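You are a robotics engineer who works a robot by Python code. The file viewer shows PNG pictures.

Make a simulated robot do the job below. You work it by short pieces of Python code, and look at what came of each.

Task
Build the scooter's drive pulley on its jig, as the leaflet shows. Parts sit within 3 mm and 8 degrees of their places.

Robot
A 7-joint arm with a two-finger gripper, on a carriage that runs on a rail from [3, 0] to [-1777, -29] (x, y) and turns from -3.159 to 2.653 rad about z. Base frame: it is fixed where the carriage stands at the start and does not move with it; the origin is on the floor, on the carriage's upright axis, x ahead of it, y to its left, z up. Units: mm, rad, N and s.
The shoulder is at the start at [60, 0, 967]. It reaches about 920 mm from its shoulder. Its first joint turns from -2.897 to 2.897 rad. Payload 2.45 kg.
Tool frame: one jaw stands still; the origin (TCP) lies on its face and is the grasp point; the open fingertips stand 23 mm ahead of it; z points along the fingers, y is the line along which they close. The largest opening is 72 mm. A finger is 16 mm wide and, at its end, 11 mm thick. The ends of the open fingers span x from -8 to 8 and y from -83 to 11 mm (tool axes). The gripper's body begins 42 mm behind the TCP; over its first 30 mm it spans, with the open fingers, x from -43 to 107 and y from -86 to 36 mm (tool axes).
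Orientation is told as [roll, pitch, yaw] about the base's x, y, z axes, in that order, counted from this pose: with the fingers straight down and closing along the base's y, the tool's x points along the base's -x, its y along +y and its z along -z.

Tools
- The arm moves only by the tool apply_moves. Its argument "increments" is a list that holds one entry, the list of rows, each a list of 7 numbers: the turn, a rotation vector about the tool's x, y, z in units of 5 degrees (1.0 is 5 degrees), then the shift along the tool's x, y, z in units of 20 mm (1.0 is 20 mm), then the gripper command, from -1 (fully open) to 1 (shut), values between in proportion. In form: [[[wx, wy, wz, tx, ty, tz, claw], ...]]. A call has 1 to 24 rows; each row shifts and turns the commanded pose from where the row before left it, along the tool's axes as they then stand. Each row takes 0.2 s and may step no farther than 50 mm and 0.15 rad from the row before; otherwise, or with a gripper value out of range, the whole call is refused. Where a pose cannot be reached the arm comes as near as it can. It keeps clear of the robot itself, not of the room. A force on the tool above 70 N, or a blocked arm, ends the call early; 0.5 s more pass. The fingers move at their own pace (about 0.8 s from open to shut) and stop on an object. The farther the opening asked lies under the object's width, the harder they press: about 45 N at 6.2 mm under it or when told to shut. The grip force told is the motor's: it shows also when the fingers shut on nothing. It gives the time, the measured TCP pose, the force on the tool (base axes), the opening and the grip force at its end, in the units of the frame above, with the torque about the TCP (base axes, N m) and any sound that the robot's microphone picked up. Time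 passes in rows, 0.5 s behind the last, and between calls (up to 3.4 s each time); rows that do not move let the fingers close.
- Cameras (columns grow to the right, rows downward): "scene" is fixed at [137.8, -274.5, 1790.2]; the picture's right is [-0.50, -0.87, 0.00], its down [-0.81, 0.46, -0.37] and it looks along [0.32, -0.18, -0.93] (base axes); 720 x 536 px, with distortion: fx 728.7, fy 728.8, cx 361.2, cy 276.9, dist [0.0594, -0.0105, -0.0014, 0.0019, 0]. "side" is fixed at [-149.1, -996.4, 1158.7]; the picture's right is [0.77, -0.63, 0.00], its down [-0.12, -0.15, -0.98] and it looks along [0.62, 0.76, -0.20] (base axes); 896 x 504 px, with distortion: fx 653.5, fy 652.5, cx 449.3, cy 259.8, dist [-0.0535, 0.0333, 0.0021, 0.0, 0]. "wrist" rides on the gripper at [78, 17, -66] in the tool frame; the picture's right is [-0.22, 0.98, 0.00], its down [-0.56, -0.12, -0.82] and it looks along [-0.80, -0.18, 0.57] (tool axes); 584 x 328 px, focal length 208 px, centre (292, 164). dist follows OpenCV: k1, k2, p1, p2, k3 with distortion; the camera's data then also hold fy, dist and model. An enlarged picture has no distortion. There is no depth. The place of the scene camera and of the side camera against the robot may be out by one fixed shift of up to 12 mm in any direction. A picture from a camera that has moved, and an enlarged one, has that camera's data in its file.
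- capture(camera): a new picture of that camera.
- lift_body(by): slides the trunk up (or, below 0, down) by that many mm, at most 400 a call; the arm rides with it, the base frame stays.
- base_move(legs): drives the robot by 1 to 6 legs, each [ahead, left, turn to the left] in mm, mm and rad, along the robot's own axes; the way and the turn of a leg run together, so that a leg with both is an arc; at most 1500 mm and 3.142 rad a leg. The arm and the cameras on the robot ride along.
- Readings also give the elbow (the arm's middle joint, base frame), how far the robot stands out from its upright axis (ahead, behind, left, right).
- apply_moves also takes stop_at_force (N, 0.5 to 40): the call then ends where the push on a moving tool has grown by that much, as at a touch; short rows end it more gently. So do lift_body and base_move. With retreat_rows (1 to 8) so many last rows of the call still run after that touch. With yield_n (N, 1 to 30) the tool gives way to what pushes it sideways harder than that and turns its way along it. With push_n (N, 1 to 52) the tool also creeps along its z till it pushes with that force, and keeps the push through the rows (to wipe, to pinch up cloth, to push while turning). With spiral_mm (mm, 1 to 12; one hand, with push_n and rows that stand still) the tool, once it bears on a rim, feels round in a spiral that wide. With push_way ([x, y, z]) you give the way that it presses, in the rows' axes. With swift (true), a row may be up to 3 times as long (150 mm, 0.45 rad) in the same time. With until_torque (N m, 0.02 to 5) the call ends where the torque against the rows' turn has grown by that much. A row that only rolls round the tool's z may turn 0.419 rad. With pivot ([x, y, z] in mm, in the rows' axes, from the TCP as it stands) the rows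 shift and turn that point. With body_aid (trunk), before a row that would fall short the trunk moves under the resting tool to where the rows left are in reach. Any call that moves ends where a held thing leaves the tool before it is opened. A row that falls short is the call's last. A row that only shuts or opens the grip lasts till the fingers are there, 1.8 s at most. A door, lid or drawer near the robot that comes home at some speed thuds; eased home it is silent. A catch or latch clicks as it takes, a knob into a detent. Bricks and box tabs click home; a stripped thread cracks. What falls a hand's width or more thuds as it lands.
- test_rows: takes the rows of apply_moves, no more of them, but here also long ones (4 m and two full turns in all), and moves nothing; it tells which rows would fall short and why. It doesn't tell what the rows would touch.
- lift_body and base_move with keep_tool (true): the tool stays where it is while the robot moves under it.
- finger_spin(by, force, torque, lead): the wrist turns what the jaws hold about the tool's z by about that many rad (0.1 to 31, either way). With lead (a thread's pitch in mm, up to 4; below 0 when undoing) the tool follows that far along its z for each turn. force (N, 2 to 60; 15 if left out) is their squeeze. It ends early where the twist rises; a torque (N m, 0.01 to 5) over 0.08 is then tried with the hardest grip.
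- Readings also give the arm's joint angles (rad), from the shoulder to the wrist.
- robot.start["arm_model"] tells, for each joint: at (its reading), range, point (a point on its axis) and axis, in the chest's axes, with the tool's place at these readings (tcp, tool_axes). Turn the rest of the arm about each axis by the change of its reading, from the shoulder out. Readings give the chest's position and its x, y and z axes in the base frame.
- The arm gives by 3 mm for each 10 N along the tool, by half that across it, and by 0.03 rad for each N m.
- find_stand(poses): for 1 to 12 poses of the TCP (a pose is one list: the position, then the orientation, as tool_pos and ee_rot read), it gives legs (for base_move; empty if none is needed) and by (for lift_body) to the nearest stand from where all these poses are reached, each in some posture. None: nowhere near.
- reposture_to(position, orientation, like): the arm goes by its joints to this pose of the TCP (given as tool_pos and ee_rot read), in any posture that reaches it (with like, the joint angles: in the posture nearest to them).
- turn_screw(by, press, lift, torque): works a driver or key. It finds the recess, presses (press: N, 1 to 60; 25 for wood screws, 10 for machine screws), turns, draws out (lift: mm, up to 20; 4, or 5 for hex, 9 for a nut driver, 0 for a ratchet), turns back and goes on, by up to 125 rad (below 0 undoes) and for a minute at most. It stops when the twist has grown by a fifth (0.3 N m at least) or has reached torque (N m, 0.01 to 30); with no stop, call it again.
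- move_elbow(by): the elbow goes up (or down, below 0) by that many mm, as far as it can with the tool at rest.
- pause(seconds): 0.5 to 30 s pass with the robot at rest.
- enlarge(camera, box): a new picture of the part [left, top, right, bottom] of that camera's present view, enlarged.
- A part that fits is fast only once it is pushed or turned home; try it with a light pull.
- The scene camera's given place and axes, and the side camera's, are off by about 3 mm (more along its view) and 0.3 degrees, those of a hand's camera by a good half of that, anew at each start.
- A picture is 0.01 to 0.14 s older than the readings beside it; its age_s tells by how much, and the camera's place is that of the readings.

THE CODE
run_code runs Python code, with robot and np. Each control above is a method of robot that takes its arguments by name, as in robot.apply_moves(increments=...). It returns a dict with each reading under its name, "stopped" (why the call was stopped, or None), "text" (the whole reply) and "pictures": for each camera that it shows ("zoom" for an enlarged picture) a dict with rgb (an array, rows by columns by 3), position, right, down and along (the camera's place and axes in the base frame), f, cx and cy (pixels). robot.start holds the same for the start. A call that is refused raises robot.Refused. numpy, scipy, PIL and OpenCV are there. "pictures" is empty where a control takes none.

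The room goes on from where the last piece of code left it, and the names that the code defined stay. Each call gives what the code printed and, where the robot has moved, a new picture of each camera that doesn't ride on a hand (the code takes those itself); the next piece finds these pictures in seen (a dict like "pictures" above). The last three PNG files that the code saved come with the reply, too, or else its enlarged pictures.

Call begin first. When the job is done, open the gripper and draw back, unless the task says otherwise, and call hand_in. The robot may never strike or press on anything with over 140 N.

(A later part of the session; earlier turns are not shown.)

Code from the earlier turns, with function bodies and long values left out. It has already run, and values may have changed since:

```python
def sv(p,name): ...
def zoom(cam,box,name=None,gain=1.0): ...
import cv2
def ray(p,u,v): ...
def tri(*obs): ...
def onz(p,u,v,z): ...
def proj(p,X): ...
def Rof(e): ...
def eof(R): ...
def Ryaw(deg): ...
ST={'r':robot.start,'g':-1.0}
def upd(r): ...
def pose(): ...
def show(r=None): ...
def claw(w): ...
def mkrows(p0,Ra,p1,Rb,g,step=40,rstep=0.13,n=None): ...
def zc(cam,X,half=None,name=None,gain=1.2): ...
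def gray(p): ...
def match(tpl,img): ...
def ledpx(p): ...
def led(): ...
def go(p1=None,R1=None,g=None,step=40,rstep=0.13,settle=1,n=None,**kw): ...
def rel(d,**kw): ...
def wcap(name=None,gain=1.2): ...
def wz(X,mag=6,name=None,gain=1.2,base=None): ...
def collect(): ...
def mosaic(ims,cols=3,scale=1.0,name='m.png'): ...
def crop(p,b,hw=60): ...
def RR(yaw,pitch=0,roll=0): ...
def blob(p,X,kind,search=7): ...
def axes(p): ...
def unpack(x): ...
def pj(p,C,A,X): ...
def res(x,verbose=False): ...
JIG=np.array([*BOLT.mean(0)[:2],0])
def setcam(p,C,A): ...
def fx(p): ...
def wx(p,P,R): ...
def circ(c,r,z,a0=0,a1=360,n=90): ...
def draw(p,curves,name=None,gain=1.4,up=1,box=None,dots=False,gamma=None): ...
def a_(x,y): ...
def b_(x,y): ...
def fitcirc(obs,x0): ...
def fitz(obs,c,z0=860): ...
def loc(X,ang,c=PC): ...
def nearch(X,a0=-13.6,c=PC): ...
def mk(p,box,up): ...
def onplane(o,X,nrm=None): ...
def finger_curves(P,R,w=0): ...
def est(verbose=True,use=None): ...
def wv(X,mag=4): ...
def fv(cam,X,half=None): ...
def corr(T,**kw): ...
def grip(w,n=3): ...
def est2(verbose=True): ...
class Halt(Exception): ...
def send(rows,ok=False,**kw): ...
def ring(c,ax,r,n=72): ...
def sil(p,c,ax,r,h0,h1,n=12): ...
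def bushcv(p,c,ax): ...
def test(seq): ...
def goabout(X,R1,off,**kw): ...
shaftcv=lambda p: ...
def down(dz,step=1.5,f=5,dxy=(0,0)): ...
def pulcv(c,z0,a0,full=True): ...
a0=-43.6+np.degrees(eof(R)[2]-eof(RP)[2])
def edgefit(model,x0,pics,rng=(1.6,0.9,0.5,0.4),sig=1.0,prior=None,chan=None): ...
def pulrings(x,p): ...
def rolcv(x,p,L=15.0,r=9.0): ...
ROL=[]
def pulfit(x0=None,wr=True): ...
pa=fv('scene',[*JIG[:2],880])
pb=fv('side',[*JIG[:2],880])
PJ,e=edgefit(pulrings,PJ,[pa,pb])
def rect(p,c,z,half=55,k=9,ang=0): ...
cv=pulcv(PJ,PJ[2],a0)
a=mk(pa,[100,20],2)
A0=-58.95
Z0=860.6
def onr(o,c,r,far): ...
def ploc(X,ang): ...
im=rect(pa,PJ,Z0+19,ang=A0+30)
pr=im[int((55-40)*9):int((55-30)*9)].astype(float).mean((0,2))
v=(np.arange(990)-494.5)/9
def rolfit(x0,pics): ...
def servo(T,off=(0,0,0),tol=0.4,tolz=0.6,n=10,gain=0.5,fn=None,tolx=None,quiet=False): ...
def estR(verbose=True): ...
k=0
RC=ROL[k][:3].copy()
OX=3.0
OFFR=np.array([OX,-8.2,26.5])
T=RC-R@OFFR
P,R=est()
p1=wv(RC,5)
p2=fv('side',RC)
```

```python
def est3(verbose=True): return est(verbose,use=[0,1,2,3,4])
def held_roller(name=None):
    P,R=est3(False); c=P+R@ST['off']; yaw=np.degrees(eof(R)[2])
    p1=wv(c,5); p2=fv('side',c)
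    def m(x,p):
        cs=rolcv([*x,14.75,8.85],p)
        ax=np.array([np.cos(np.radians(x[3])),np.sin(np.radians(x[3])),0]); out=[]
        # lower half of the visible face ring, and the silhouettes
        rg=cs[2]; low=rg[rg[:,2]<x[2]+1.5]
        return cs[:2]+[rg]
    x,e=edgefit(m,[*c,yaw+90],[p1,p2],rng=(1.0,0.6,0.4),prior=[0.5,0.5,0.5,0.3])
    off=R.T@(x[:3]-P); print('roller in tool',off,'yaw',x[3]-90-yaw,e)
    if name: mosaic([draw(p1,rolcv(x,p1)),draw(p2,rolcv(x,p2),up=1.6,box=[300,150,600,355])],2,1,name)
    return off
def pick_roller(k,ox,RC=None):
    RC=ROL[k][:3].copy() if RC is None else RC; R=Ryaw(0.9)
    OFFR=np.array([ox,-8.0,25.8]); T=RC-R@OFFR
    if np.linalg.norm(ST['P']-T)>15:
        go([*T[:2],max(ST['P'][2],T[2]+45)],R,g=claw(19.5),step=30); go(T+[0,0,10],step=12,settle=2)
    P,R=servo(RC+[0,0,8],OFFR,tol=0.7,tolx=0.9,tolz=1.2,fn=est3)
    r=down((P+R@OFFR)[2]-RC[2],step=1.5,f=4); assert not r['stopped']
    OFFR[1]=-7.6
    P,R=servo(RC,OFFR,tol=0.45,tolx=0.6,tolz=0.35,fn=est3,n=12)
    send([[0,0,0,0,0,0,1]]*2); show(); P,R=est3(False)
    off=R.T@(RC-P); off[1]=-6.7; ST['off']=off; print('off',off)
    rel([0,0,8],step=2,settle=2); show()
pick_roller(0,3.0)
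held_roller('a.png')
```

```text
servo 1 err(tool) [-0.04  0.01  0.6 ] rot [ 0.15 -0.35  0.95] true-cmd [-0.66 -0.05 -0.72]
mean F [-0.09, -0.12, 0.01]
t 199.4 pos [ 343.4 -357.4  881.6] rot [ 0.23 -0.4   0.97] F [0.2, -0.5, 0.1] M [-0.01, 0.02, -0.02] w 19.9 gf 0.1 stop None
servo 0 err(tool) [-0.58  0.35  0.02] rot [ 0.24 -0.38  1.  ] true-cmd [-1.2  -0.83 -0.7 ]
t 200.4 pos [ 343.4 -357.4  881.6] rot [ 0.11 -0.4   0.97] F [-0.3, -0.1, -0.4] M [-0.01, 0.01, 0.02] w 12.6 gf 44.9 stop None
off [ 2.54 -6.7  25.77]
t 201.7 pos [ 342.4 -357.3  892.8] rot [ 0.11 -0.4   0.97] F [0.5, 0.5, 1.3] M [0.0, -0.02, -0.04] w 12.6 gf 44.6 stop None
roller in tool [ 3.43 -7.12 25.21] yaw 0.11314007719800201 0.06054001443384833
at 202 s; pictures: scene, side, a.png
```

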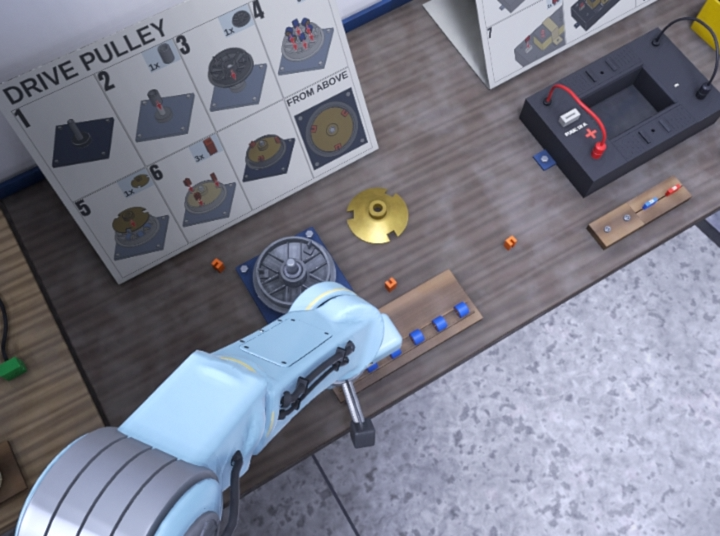

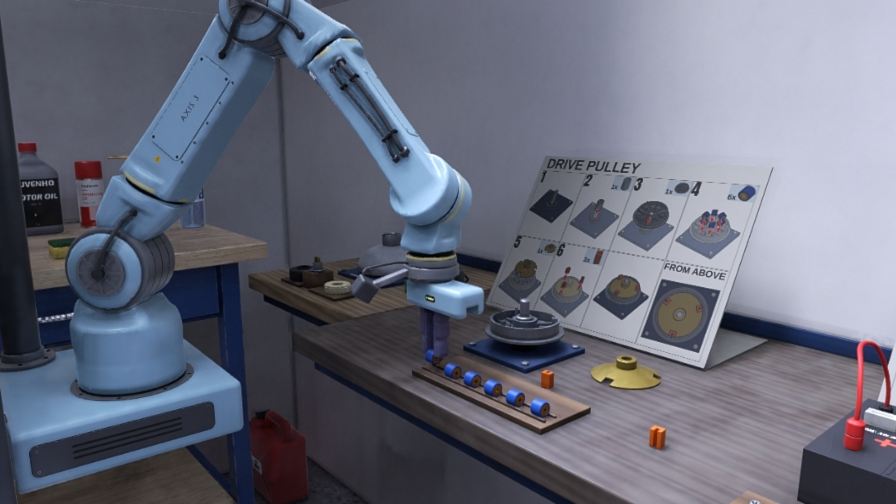

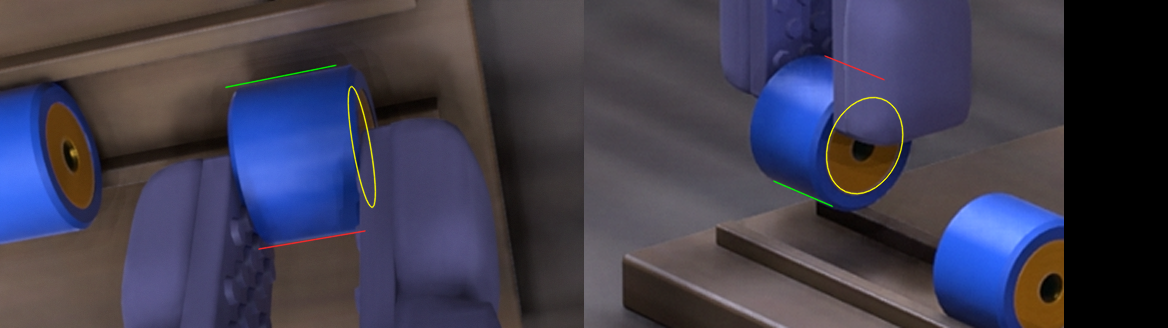

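```python
from scipy.spatial import ConvexHull
def occl(p,X,P,R,w,m=0.8):
    """True where the sight line to X meets a finger"""
    C=R.T@(p['position']-P); Xl=(X-P)@R; out=np.zeros(len(X),bool)
    for lo,hi in (([-8-m,0.6,-45],[8+m,13.5,23+m]),([-8-m,-w-13,-45],[8+m,-w-0.2,23+m])):
        d=Xl-C; t0=(np.array(lo)-C)/d; t1=(np.array(hi)-C)/d
        tn=np.minimum(t0,t1).max(1); tf=np.maximum(t0,t1).min(1); out|=(tn<tf)&(tn<1.0)
    return out
def segs(pts,keep,minlen=3):
    out=[];cur=[]
    for q,k in zip(pts,keep):
        if k: cur.append(q)
        else:
            if len(cur)>=minlen: out.append(np.array(cur))
            cur=[]
    if len(cur)>=minlen: out.append(np.array(cur))
    return out
def hull3d(p,X,ds=0.5):
    h=ConvexHull(proj(p,X)).vertices; V=X[np.r_[h,h[0]]]; s=np.r_[0,np.cumsum(np.linalg.norm(np.diff(V,axis=0),axis=1))]
    t=np.arange(0,s[-1],ds); return np.stack([np.interp(t,s,V[:,k]) for k in range(3)],1)
def rolpts(c,ax): return np.vstack([ring(c+ax*h,ax,r) for h,r in ((6.4,8.87),(-6.4,8.87),(7.3,7.95),(-7.3,7.95))])
def bluech(p):
    a=p['rgb'].astype(float)+10; return np.log(a[...,2]/a[...,0])[...,None]
def rolfit2(c,ax,pics,hand=None,prior=(1,1,1),rng=(1.2,0.7,0.4),vis=None):
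    S={}
    for p in pics:
        H=hull3d(p,rolpts(c,ax)); keep=np.ones(len(H),bool) if hand is None else ~occl(p,H,*hand)
        if vis is not None: keep&=vis(p,H)
        S[id(p)]=[s-c for s in segs(H,keep)]
    m=lambda x,p:[s+x for s in S[id(p)]]
    x,e=edgefit(m,c,pics,rng=rng,prior=prior,chan=bluech)
    return x,e,m
def held_roller(name=None):
    P,R=est3(False); c=P+R@ST['off']; p1=wv(c,5); p2=fv('side',c)
    for it in range(2): c,e,m=rolfit2(c,R[:,1],[p1,p2],(P,R,ST['r']['gripper_width']))
    off=R.T@(c-P); print('roller in tool',off,round(e,3))
    if name: mosaic([draw(p1,m(c,p1)),draw(p2,m(c,p2),up=1.6,box=[300,150,600,355])],2,1,name)
    return off
ST['off'][1]=-6.2
ST['off']=held_roller('a.png')
```

```text
roller in tool [ 2.46 -5.8  26.25] 0.102
at 202 s; pictures: a.png
```

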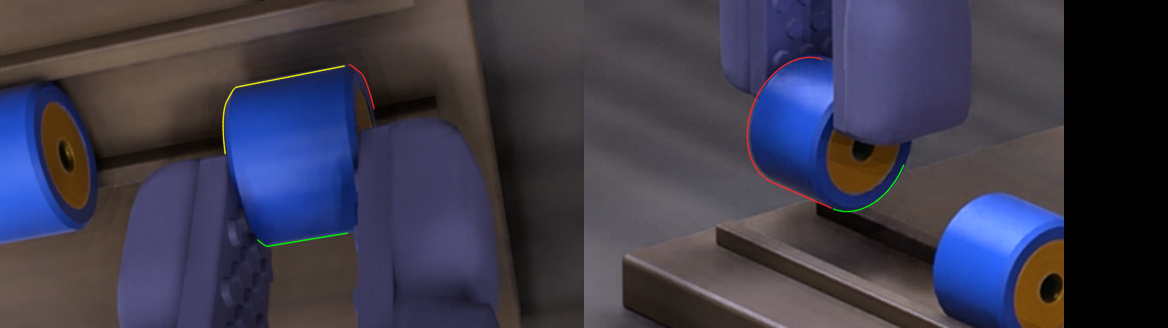

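```python
def pul_in_wrist(P,R,mag=1.9,tries=(1.5,0.9,0.5,0.4)):
    p=wv([*PJ[:2],Z0+30],mag); w=ST['r']['gripper_width']; S=[]
    for r in (49,46,17):
        H=circ([0,0],r,30,n=int(r*3.2))+np.array([*PJ[:2],Z0]); keep=~occl(p,H,P,R,w,m=2.5)
        # shaft and bush in the way
        C=p['position']; d=H-C; t=np.clip(((JIG[:2]-C[:2])@d[:,:2].T)/(d[:,:2]**2).sum(1),0,1); Q=C+d*t[:,None]; dist=np.linalg.norm(Q[:,:2]-JIG[:2],axis=1)
        keep&=~((dist<8)&(Q[:,2]<928))
        S+=[s-np.array([*PJ[:2],Z0]) for s in segs(H,keep)]
    m=lambda x,p_:[s+x for s in S]
    x,e=edgefit(m,[*PJ[:2],Z0],[p],rng=tries,prior=[1,1,0.15])
    return x,e,p,m
def estP(verbose=True):
    P,R=est2(verbose); x,e,p,m=pul_in_wrist(P,R); d=x-np.array([*PJ[:2],Z0])
    if verbose: print('pulley seen off by',d,round(e,3))
    P=P-d; ST['E']=(P,R); return P,R
def chan(phi,u,z,v=0):
    t=np.radians(phi); return np.array([PJ[0]+u*np.cos(t)-v*np.sin(t),PJ[1]+u*np.sin(t)+v*np.cos(t),Z0+z])
def carry(X,yaw,zc_=935,step=12):
    off=ST['off']; c=ST['P']+ST['R']@off
    goabout([c[0],c[1],zc_],ST['R'],off,step=10,settle=0)
    goabout([X[0],X[1],zc_],yaw,off,step=step,rstep=0.1,settle=0)
    goabout(X,yaw,off,step=6,settle=2)
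def view_roller(names=('a.png','b.png')):
    P,R=ST['E']; c=P+R@ST['off']; p1=wv(c-[0,0,8],3); p2=fv('side',c-[0,0,8]); cv=pulcv(PJ,Z0-0.3,A0)
    draw(p1,cv+[hull3d(p1,rolpts(c,R[:,1]))],names[0],up=2,gain=1.5); draw(p2,pulcv(PJ,Z0,A0,False),names[1],up=2,box=[200,90,700,420],gain=1.5)
PHI=A0+270; YAW=PHI-180
carry(chan(PHI,27.3,38),YAW,zc_=912); show()
P,R=estP(); print(ploc(P+R@ST['off'],PHI)); view_roller()
```

```text
t 207.2 pos [ 469.5 -379.8  924.6] rot [-0.06 -0.06 30.83] F [0.0, 0.6, -0.3] M [-0.02, -0.01, -0.01] w 12.6 gf 44.5 stop None
est [ 470.87 -380.68  924.73] [-0.04 -0.07 30.83] sd [0.15 0.19 0.18] true-cmd [-1.4  -0.89 -0.12] [(0, [-0.08, -0.03]), ('side', [0.09, 0.11])]
pulley seen off by [ 0.52 -0.18 -1.24] 0.125
[29.31 -0.37 39.12]
at 207 s; pictures: scene, side, a.png, b.png
```

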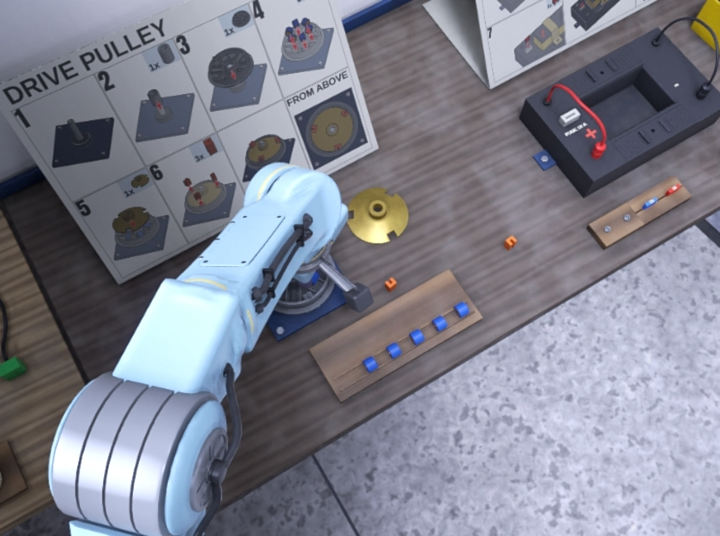

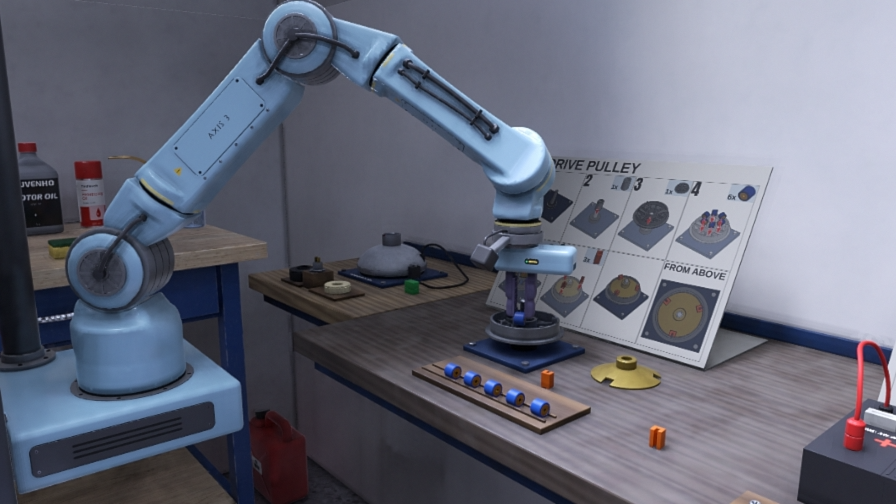

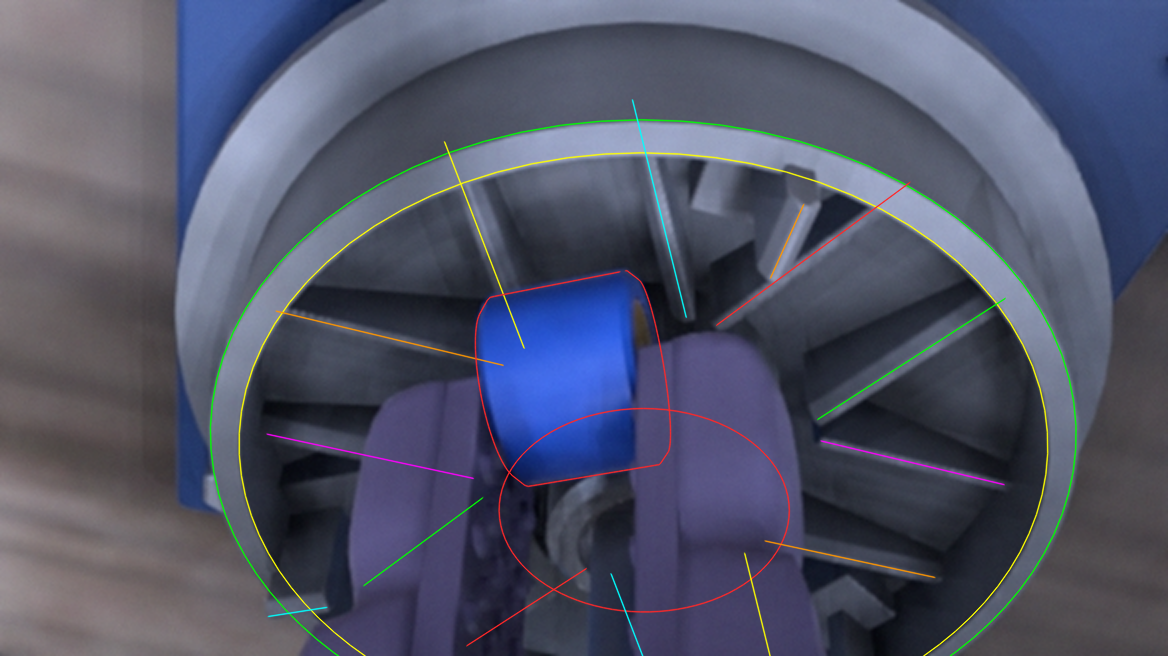

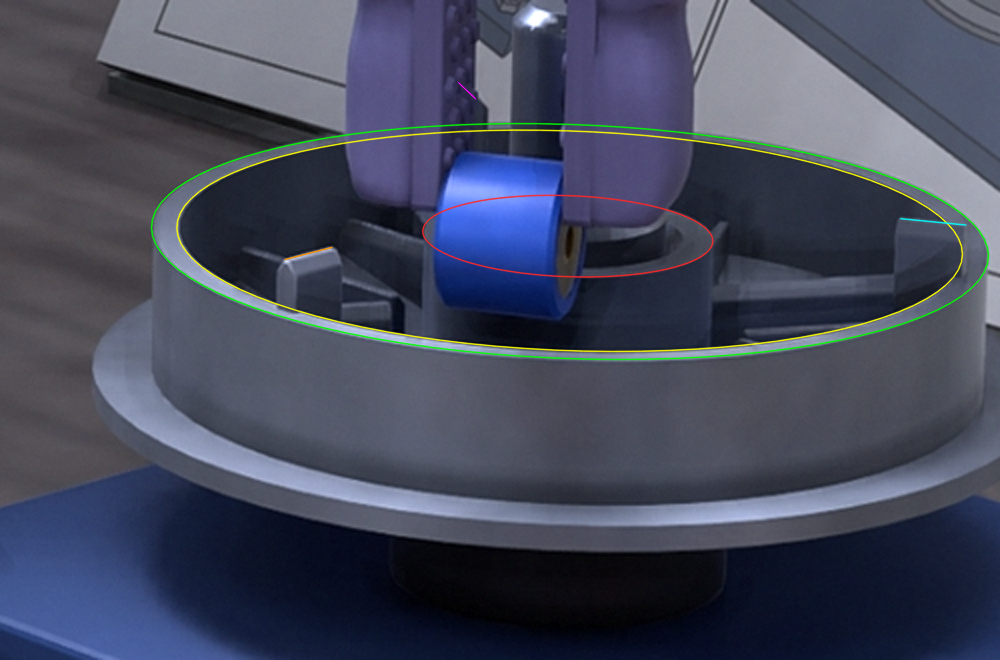

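```python
def pul_in_wrist(P,R,mag=1.7,tries=(1.2,0.8,0.5,0.4)):
    p=wv([*PJ[:2],Z0+30],mag); w=ST['r']['gripper_width']; S=[]
    for r in (48.92,45.88,16.96):
        H=circ([0,0],r,30,n=int(r*3.2))+np.array([*PJ[:2],Z0]); keep=~occl(p,H,P,R,w,m=3)
        C=p['position']; d=H-C; t=np.clip(((JIG[:2]-C[:2])@d[:,:2].T)/(d[:,:2]**2).sum(1),0,1); Q=C+d*t[:,None]; dist=np.linalg.norm(Q[:,:2]-JIG[:2],axis=1)
        keep&=~((dist<8)&(Q[:,2]<928))
        if ST.get('off') is not None:
            c=P+R@ST['off']; t=np.clip((d@(c-C))/(d**2).sum(1),0,1); keep&=np.linalg.norm(C+d*t[:,None]-c,axis=1)>12.5
        S+=[s-np.array([*PJ[:2],0]) for s in segs(H,keep)]
    m=lambda x,p_:[s+np.array([*x,0]) for s in S]
    x,e=edgefit(m,PJ[:2],[p],rng=tries,prior=[1,1])
    return np.array([*x,Z0]),e,p,m
P,R=est2(); x,e,p,m=pul_in_wrist(P,R); print(x-PJ,e)
draw(p,m(x[:2],p)+pulcv(x,Z0-0.3,A0)[3:],'a.png',up=2.2,gain=1.6,dots=False)
print(ploc(P+R@ST['off'],PHI))
p2=fv('side',[*PJ[:2],890]); c=P+R@ST['off']
draw(p2,pulcv(PJ,Z0,A0,False)+[hull3d(p2,rolpts(c,R[:,1]))],'b.png',up=2,box=[200,90,700,420],gain=1.5)
```

```text
est [ 470.86 -380.68  924.73] [-0.04 -0.07 30.83] sd [0.15 0.19 0.18] true-cmd [-1.41 -0.9  -0.12] [(0, [-0.08, -0.03]), ('side', [0.09, 0.11])]
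[-0.16 -0.46  0.01] 0.11966046464473395
[28.96  0.05 37.88]
at 207 s; pictures: a.png, b.png
```

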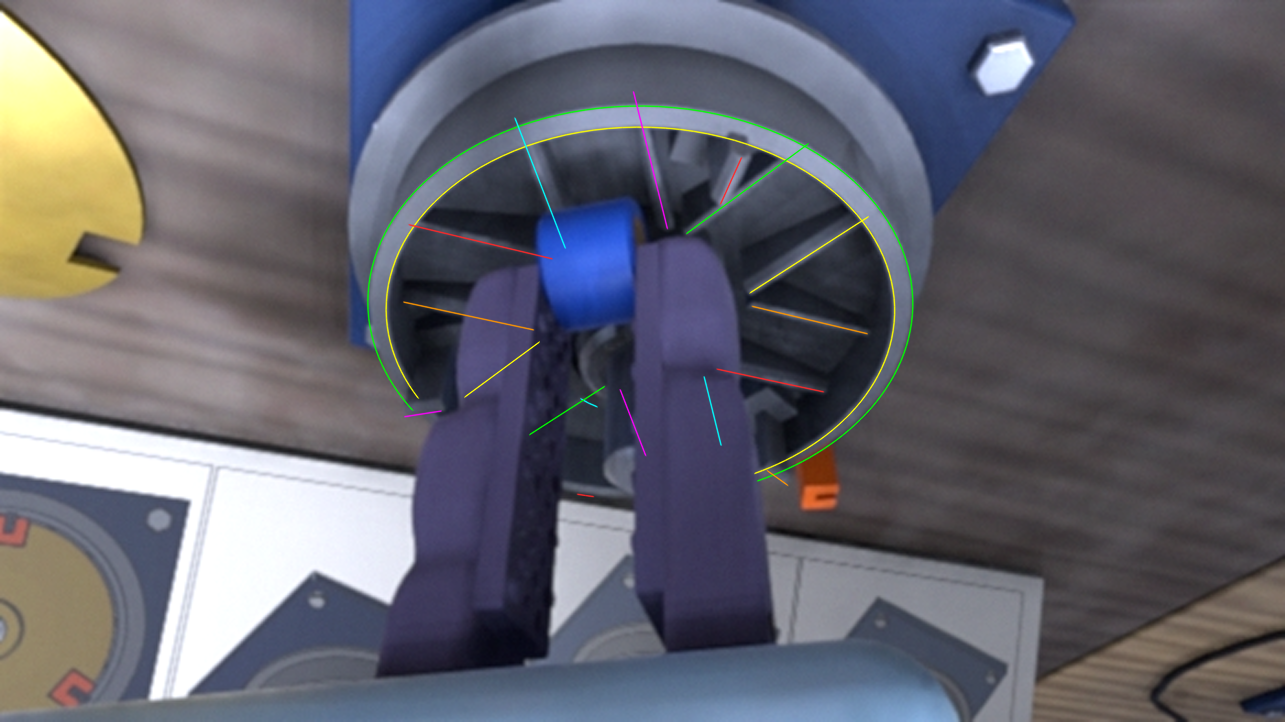

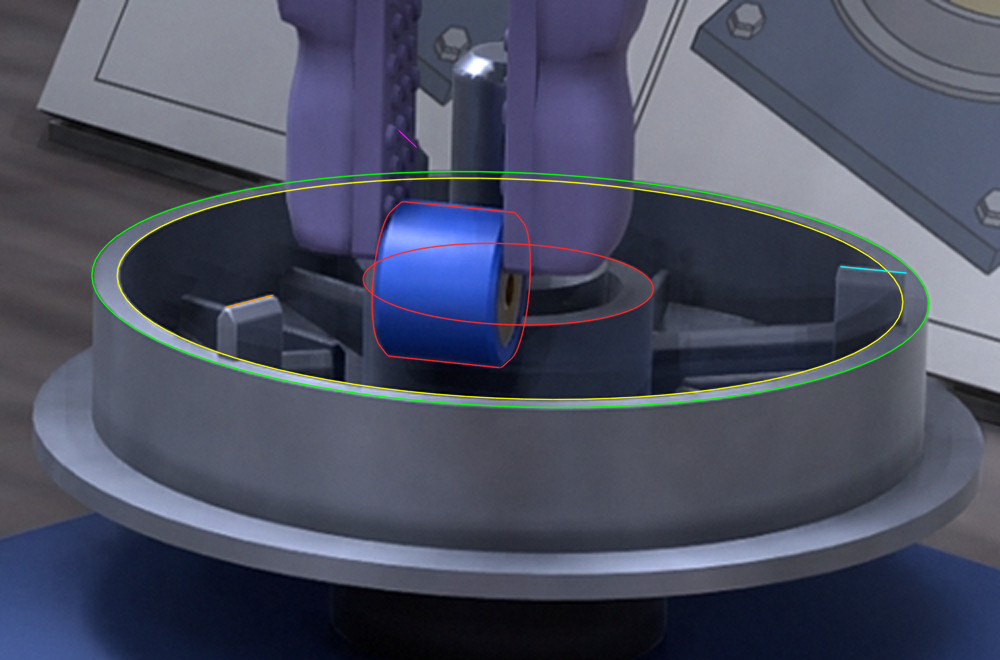

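```python
P,R=servo(chan(PHI,27.1,37),ST['off'],tol=0.5,tolx=0.5,tolz=1.2)
r=down(6,step=1.5,f=4); assert not r['stopped']
P,R=servo(chan(PHI,27.1,31),ST['off'],tol=0.3,tolx=0.5,tolz=1.2)
r=down(6,step=1,f=3); P,R=est2(); print(ploc(P+R@ST['off'],PHI))
if not r['stopped']:
    r=down(3.3,step=0.7,f=3); P,R=est2(); print(ploc(P+R@ST['off'],PHI))
view_roller()
```

```text
servo 3 err(tool) [ 0.13  0.17 -0.47] rot [-0.05 -0.1  30.78] true-cmd [-0.36  0.14 -0.26]
mean F [0.07, -0.42, -0.2]
t 210.7 pos [ 471.7 -380.3  916.6] rot [-0.06 -0.06 30.83] F [-1.4, 0.5, 0.3] M [0.01, 0.01, -0.01] w 12.6 gf 45.0 stop None
servo 1 err(tool) [0.17 0.   0.53] rot [-0.09 -0.07 30.85] true-cmd [-0.58 -0.06  0.44]
mean F [-0.06, -0.47, -0.4]
t 213.2 pos [ 473.4 -379.8  911.7] rot [-0.06 -0.06 30.83] F [0.5, -0.4, 0.0] M [-0.01, 0.01, 0.01] w 12.6 gf 44.9 stop None
est [ 472.42 -380.2   912.29] [-0.09 -0.04 30.87] sd [0.15 0.19 0.19] true-cmd [-0.72 -0.69  0.36] [(0, [-0.08, -0.06]), ('side', [0.09, 0.12])]
[27.39  0.47 25.45]
mean F [0.31, -0.73, -0.3]
t 214.8 pos [ 471.  -379.8  907.8] rot [-0.06 -0.06 30.83] F [0.3, -0.6, -0.1] M [-0.04, 0.06, 0.0] w 12.6 gf 45.0 stop None
est [ 471.46 -380.01  908.63] [-0.05 -0.06 30.81] sd [0.15 0.19 0.18] true-cmd [-1.68 -0.5  -0.01] [(0, [-0.09, -0.02]), ('side', [0.15, 0.09])]
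[28.1  -0.22 21.78]
at 215 s; pictures: scene, side, a.png, b.png
```

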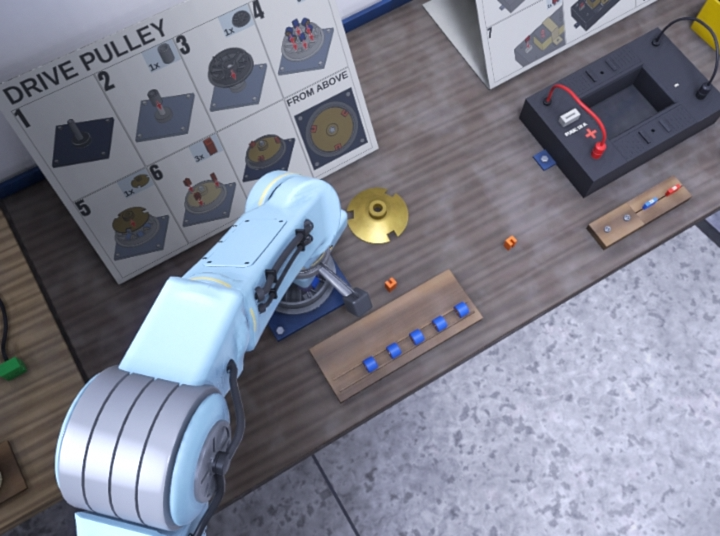

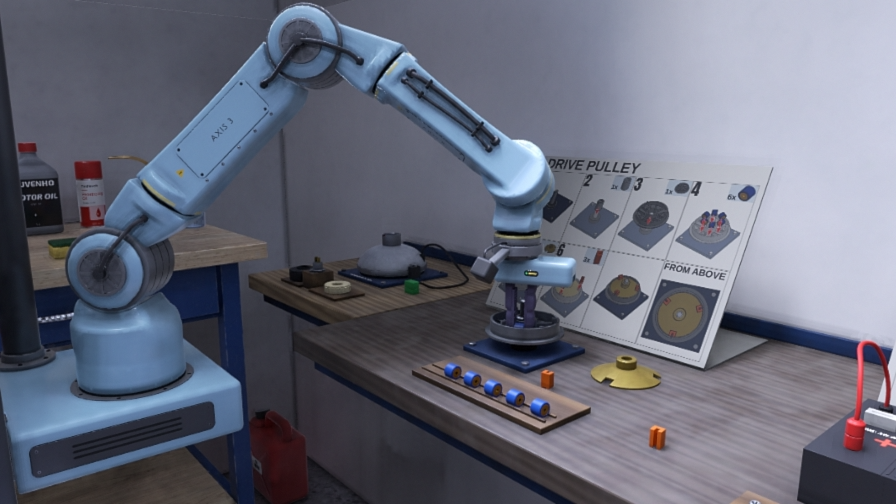

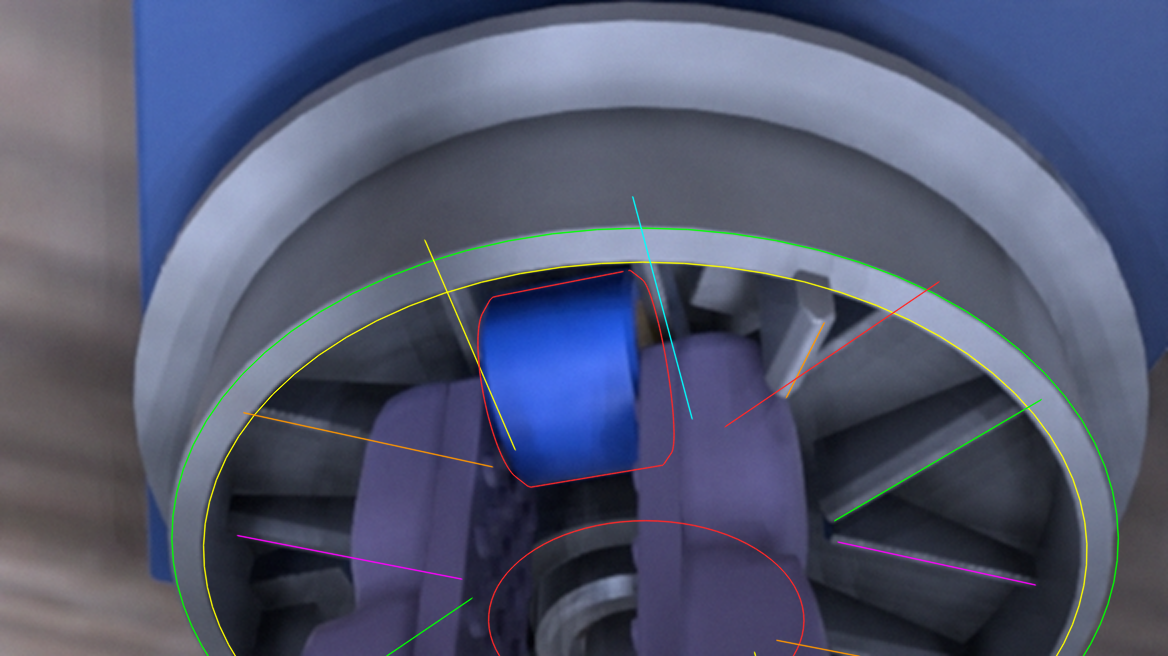

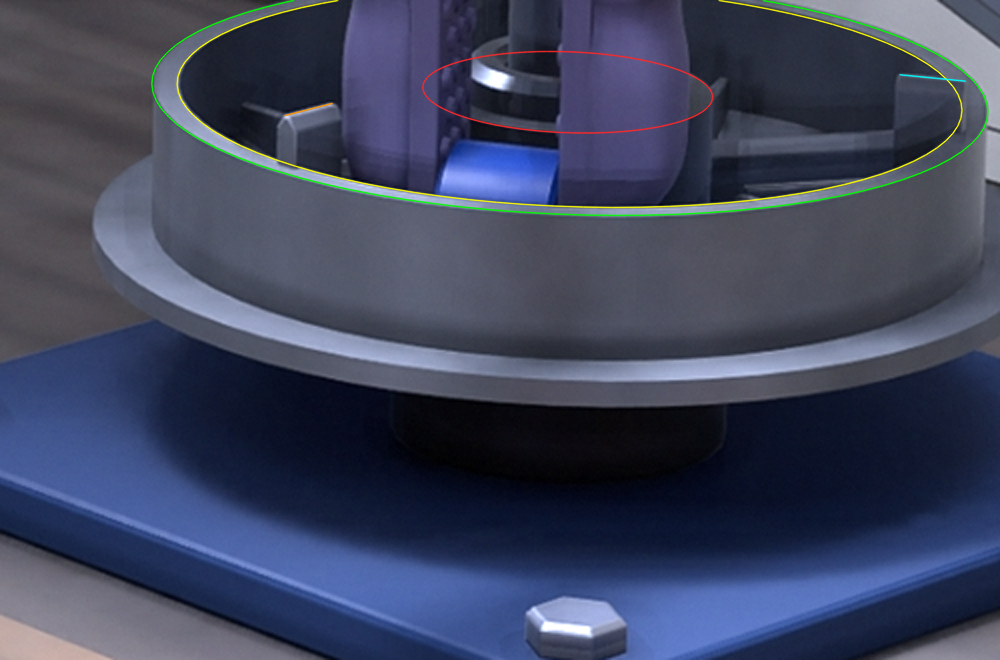

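```python
def release_roller(near=True):
    send([[0,0,0,0,0,0,claw(17.6)]]*2); show()
    rel(ST['R']@np.array([-0.6 if near else 0.6,0.7,-2]),step=1.2,settle=1)
    rel([0,0,14],step=2.5,stop_at_force=5)
    ST['off']=None
def look_pulley(name='a.png',park=None):
    global pa,pb
    pa=fv('scene',[*JIG[:2],880]); pb=fv('side',[*JIG[:2],880])
    x,e=edgefit(pulrings,PJ,[pa,pb]); print('pulley',x,round(e,3))
    draw(pa,pulcv(x,Z0-0.3,A0),name,1.1,2,box=[100,20,640,530])
    return x
release_roller()
P,R=est2(); draw(wv([*PJ[:2],Z0+22],2.5),[],'b.png',up=2,gain=1.5)
rel([0,0,40],step=15); go([340,-300,965],0.9,step=30)
x=look_pulley()
```

```text
t 215.6 pos [ 471.  -379.8  907.8] rot [-0.06 -0.06 30.83] F [-0.5, -0.1, -0.6] M [-0.02, 0.01, 0.0] w 17.7 gf 0.0 stop None
est [ 472.26 -379.86  922.69] [-0.1  -0.08 30.8 ] sd [0.15 0.19 0.17] true-cmd [-1.03 -1.26 -1.94] [(0, [-0.1, -0.05]), ('side', [0.12, 0.05])]
pulley [ 496.66 -372.06  860.59] 0.079
at 221 s; pictures: scene, side, b.png, a.png
```

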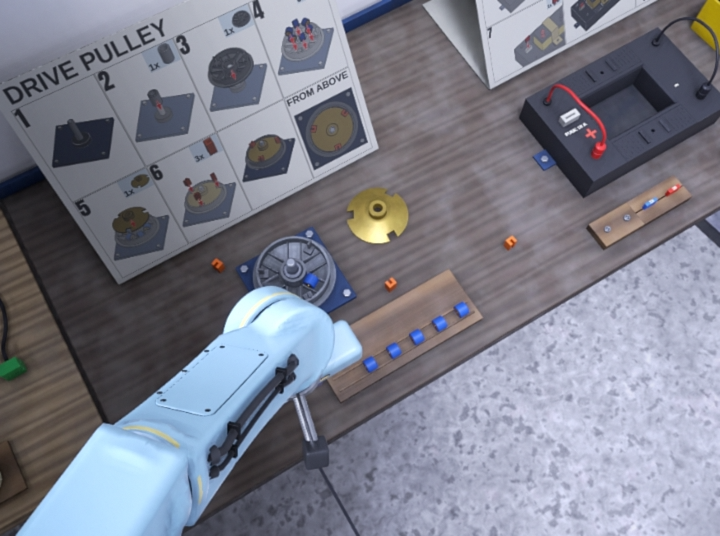

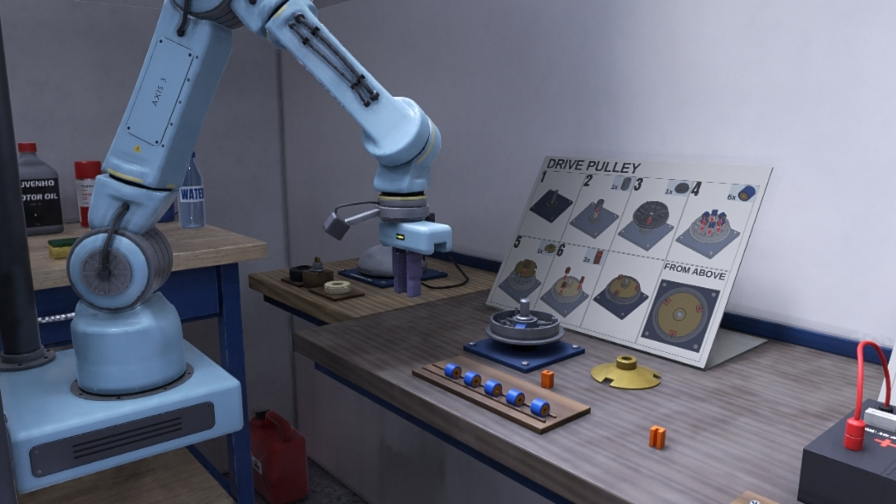

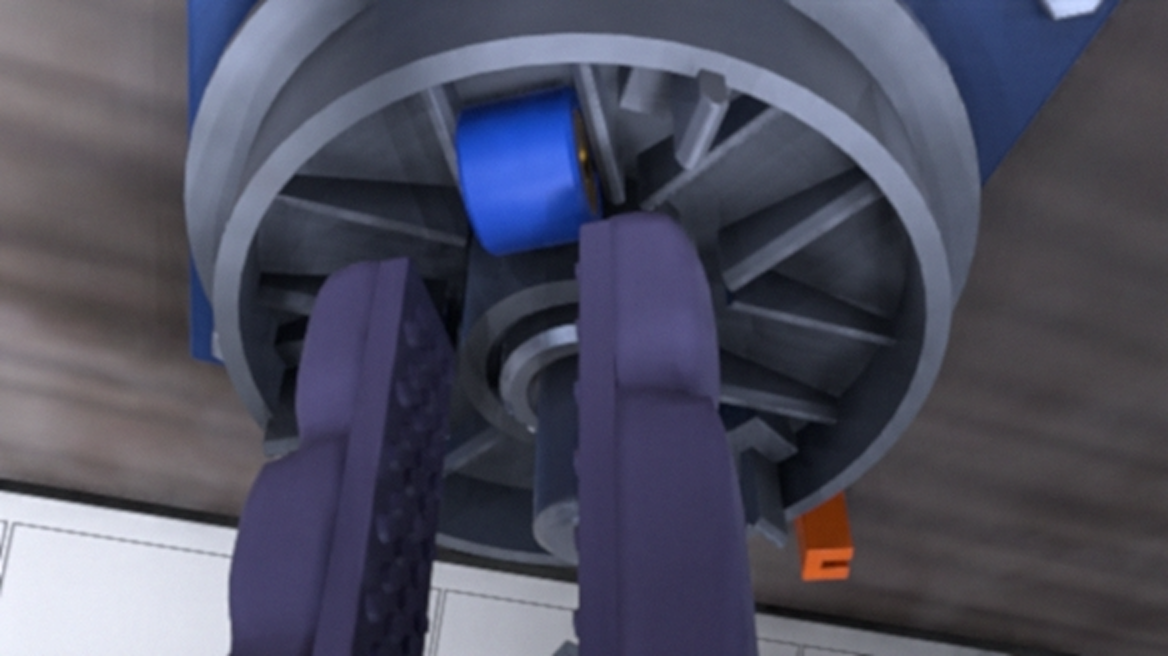

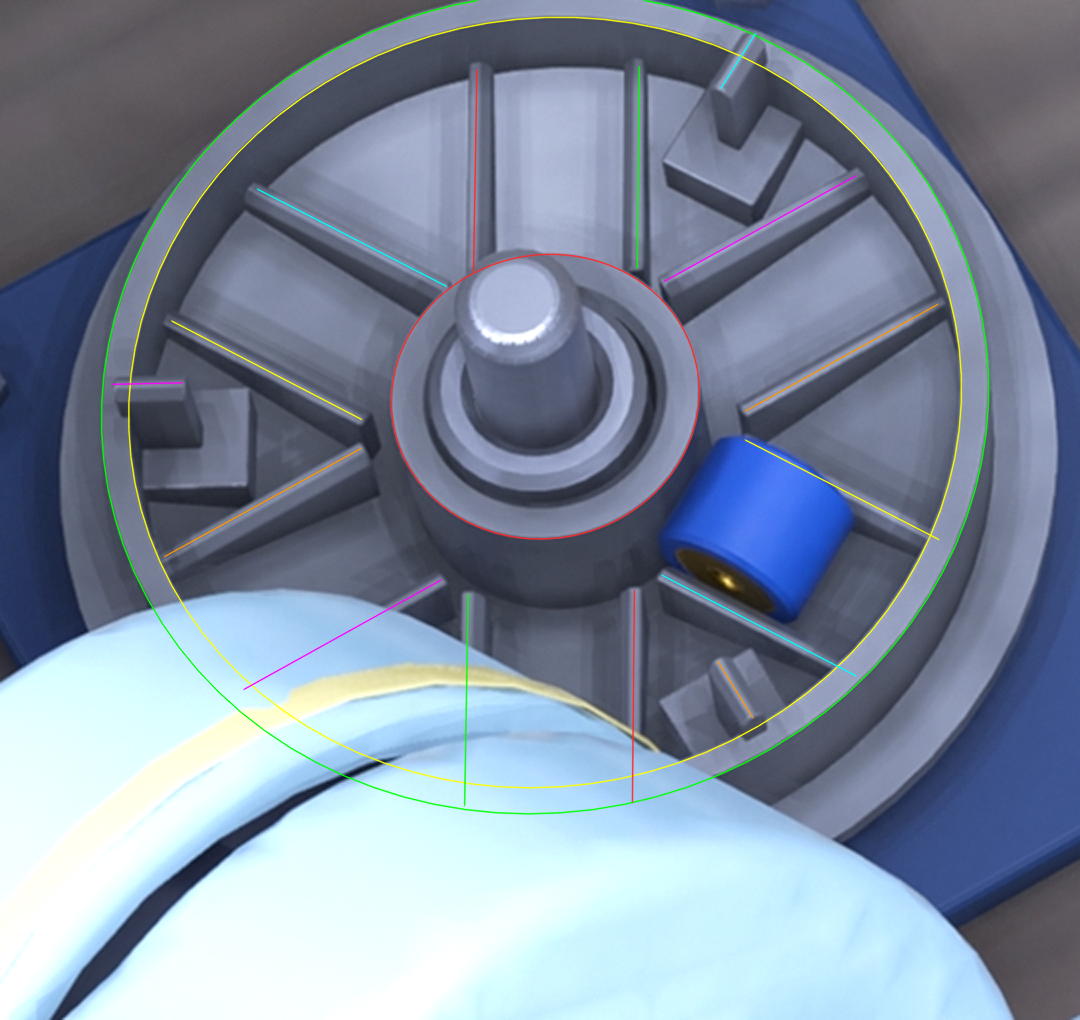

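```python
def visrim(p,H):
    C=p['position']; d=H-C; out=np.ones(len(H),bool)
    for t in np.linspace(0.0,1.0,2): pass
    L=np.linalg.norm(d,axis=1,keepdims=True)
    for s in np.arange(1,90,1.0):
        Q=H-d/L*s; r=np.linalg.norm(Q[:,:2]-PJ[:2],axis=1); z=Q[:,2]-Z0
        out&=~(((r>45)&(r<50)&(z<30.8))|((r<17.5)&(z<30.6))|((r<12.5)&(z<34.6))|((r<7.5)&(z<58.5)))
    return out&(H[:,2]>Z0+19.5)
def seated(phi,pics):
    t=np.radians(phi); ax=np.array([-np.sin(t),np.cos(t),0]); c=chan(phi,25.9,20.3)
    for it in range(2): c,e,m=rolfit2(c,ax,pics,vis=visrim,prior=(2,2,2))
    return ploc(c,phi),round(e,3)
print(seated(PHI,[pa,pb]))
pick_roller(1,-3.0)
ST['off'][1]=-5.9; ST['off']=held_roller('c.png')
PHI=A0+30; YAW=PHI
carry(chan(PHI,27.3,40),YAW,zc_=934); show()
P,R=est2(); print(ploc(P+R@ST['off'],PHI)); view_roller()
```

```text
(array([26.07,  0.3 , 20.23]), 0.048)
servo 1 err(tool) [0.29 0.09 0.36] rot [0.08 0.09 0.82] true-cmd [-0.21 -0.31 -1.46]
mean F [-0.22, 0.09, -0.34]
t 226.1 pos [ 338.1 -392.6  887.1] rot [0.11 0.06 0.8 ] F [-0.5, 0.2, -0.4] M [-0.06, 0.0, 0.0] w 19.4 gf 0.1 stop None
servo 3 err(tool) [ 0.57 -0.02 -0.34] rot [0.08 0.11 0.8 ] true-cmd [-0.71 -0.62 -1.07]
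t 229.2 pos [ 337.4 -391.6  883.1] rot [0.11 0.06 0.8 ] F [0.4, -0.8, -0.3] M [0.0, 0.05, 0.01] w 13.1 gf 44.5 stop None
off [-2.42 -6.7  25.38]
t 230.5 pos [ 337.  -394.2  891.3] rot [0.   0.06 0.8 ] F [0.6, -0.3, 0.1] M [-0.02, 0.02, 0.0] w 13.1 gf 45.0 stop None
roller in tool [-2.72 -5.55 25.67] 0.135
t 237.5 pos [ 520.1 -378.9  927.3] rot [ -0.06  -0.23 -28.82] F [0.9, 0.1, -0.5] M [-0.02, -0.01, 0.0] w 13.1 gf 45.0 stop None
est [ 518.54 -379.4   927.61] [  0.03  -0.14 -28.79] sd [0.13 0.08 0.15] true-cmd [-2.19 -0.41  1.33] [(3, [-0.01, -0.05]), ('scene', [-0.01, 0.07]), ('side', [-0.01, 0.03])]
[25.66 -1.4  41.34]
at 238 s; pictures: scene, side, c.png, a.png, b.png
```

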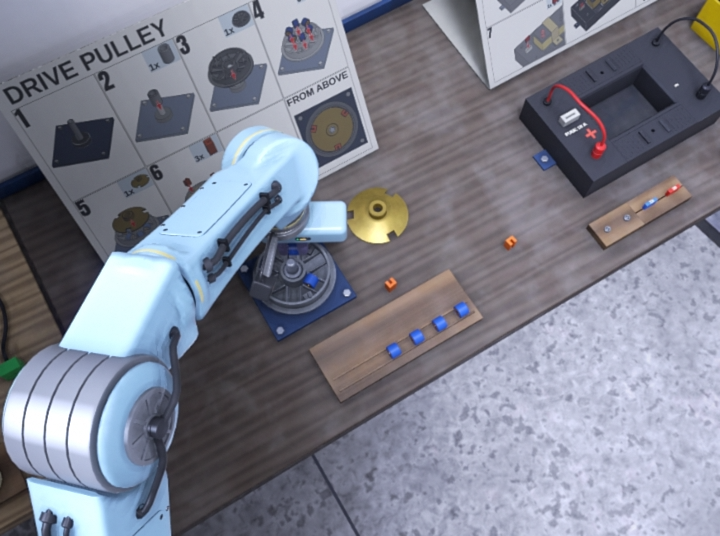

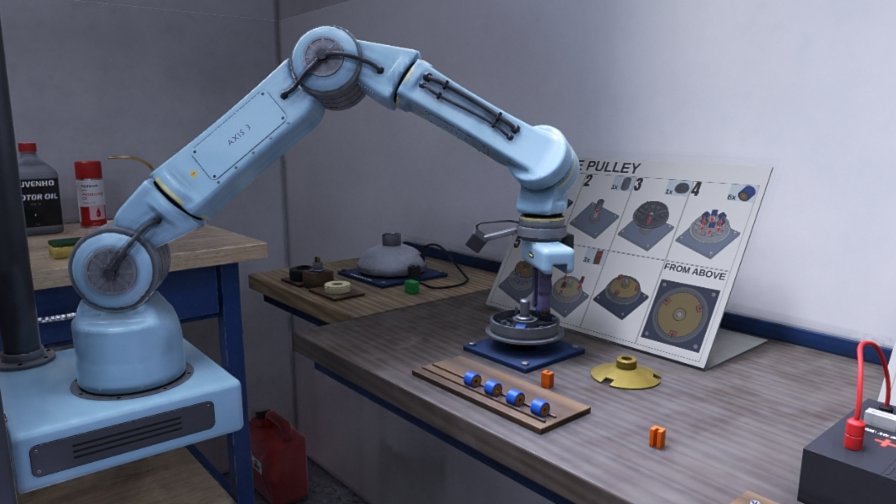

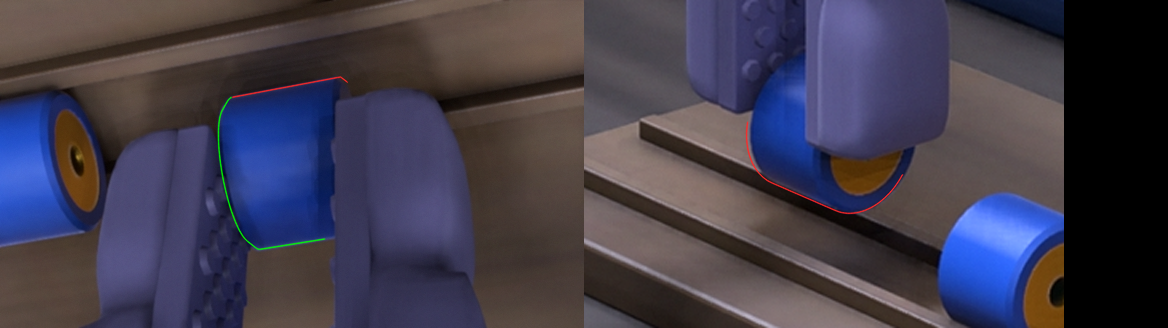

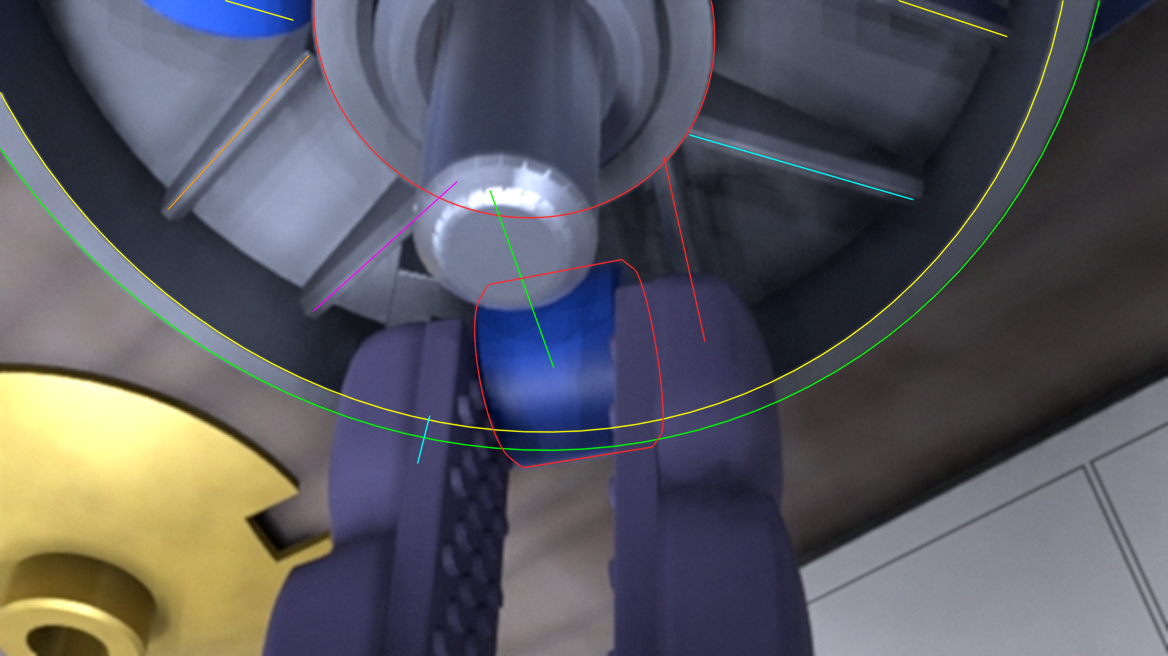

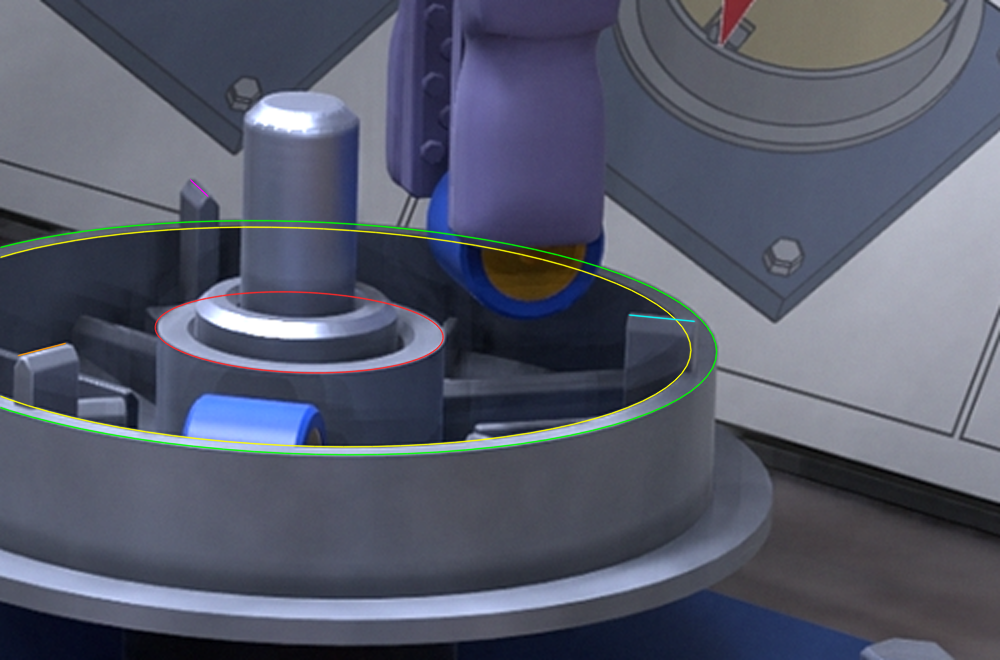

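```python
def lower_roller(PHI,zend,u=27.0):
    off=ST['off']
    P,R=servo(chan(PHI,u,40),off,tol=0.6,tolx=0.6,tolz=1.5)
    r=down(ploc(P+R@off,PHI)[2]-31,step=1.5,f=3); assert not r['stopped']
    P,R=servo(chan(PHI,u,31),off,tol=0.3,tolx=0.45,tolz=1.0,n=14)
    r=down(ploc(P+R@off,PHI)[2]-zend,step=1,f=3); P,R=est2(); q=ploc(P+R@off,PHI); print('roller at',q)
    return q,r
ST['off'][1]=-5.75
q,r=lower_roller(PHI,22.2,26.9)
view_roller()
```

```text
servo 1 err(tool) [-0.18  0.58  0.04] rot [  0.03  -0.14 -28.81] true-cmd [-2.36 -0.43  1.17]
mean F [-0.05, -0.23, -0.1]
t 240.2 pos [ 521.6 -379.5  917.1] rot [  0.06  -0.11 -28.82] F [0.6, 0.7, 0.0] M [-0.02, 0.01, 0.0] w 13.1 gf 44.9 stop None
servo 9 err(tool) [ 0.22 -0.25 -0.07] rot [  0.06  -0.17 -28.86] true-cmd [-1.02 -0.28  0.3 ]
STOP: stopped in row 7: the force on the tool changed by as much as was asked; the commanded pose now lies on the row's line, as far along as the tool got
t 248.4 pos [ 520.7 -380.4  913.5] rot [ -0.06  -0.11 -28.82] F [-0.8, -0.5, -0.4] M [-0.01, 0.02, -0.01] w 12.9 gf 45.2 stop stopped in row 7: the force on the tool changed by as much as was asked; the commanded pose now lies on the row's line, as far along as the tool got
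mean F None
t 248.4 pos [ 520.7 -380.4  913.5] rot [ -0.06  -0.11 -28.82] F [-0.8, -0.5, -0.4] M [-0.01, 0.02, -0.01] w 12.9 gf 45.2 stop stopped in row 7: the force on the tool changed by as much as was asked; the commanded pose now lies on the row's line, as far along as the tool got
est [ 520.06 -379.23  913.68] [  0.02  -0.11 -28.85] sd [0.13 0.08 0.15] true-cmd [-1.67 -1.02  0.18] [(3, [-0.01, -0.05]), ('scene', [0.02, 0.02]), ('side', [-0.07, 0.04])]
roller at [26.88 -0.73 27.41]
at 248 s; pictures: scene, side, a.png, b.png
```

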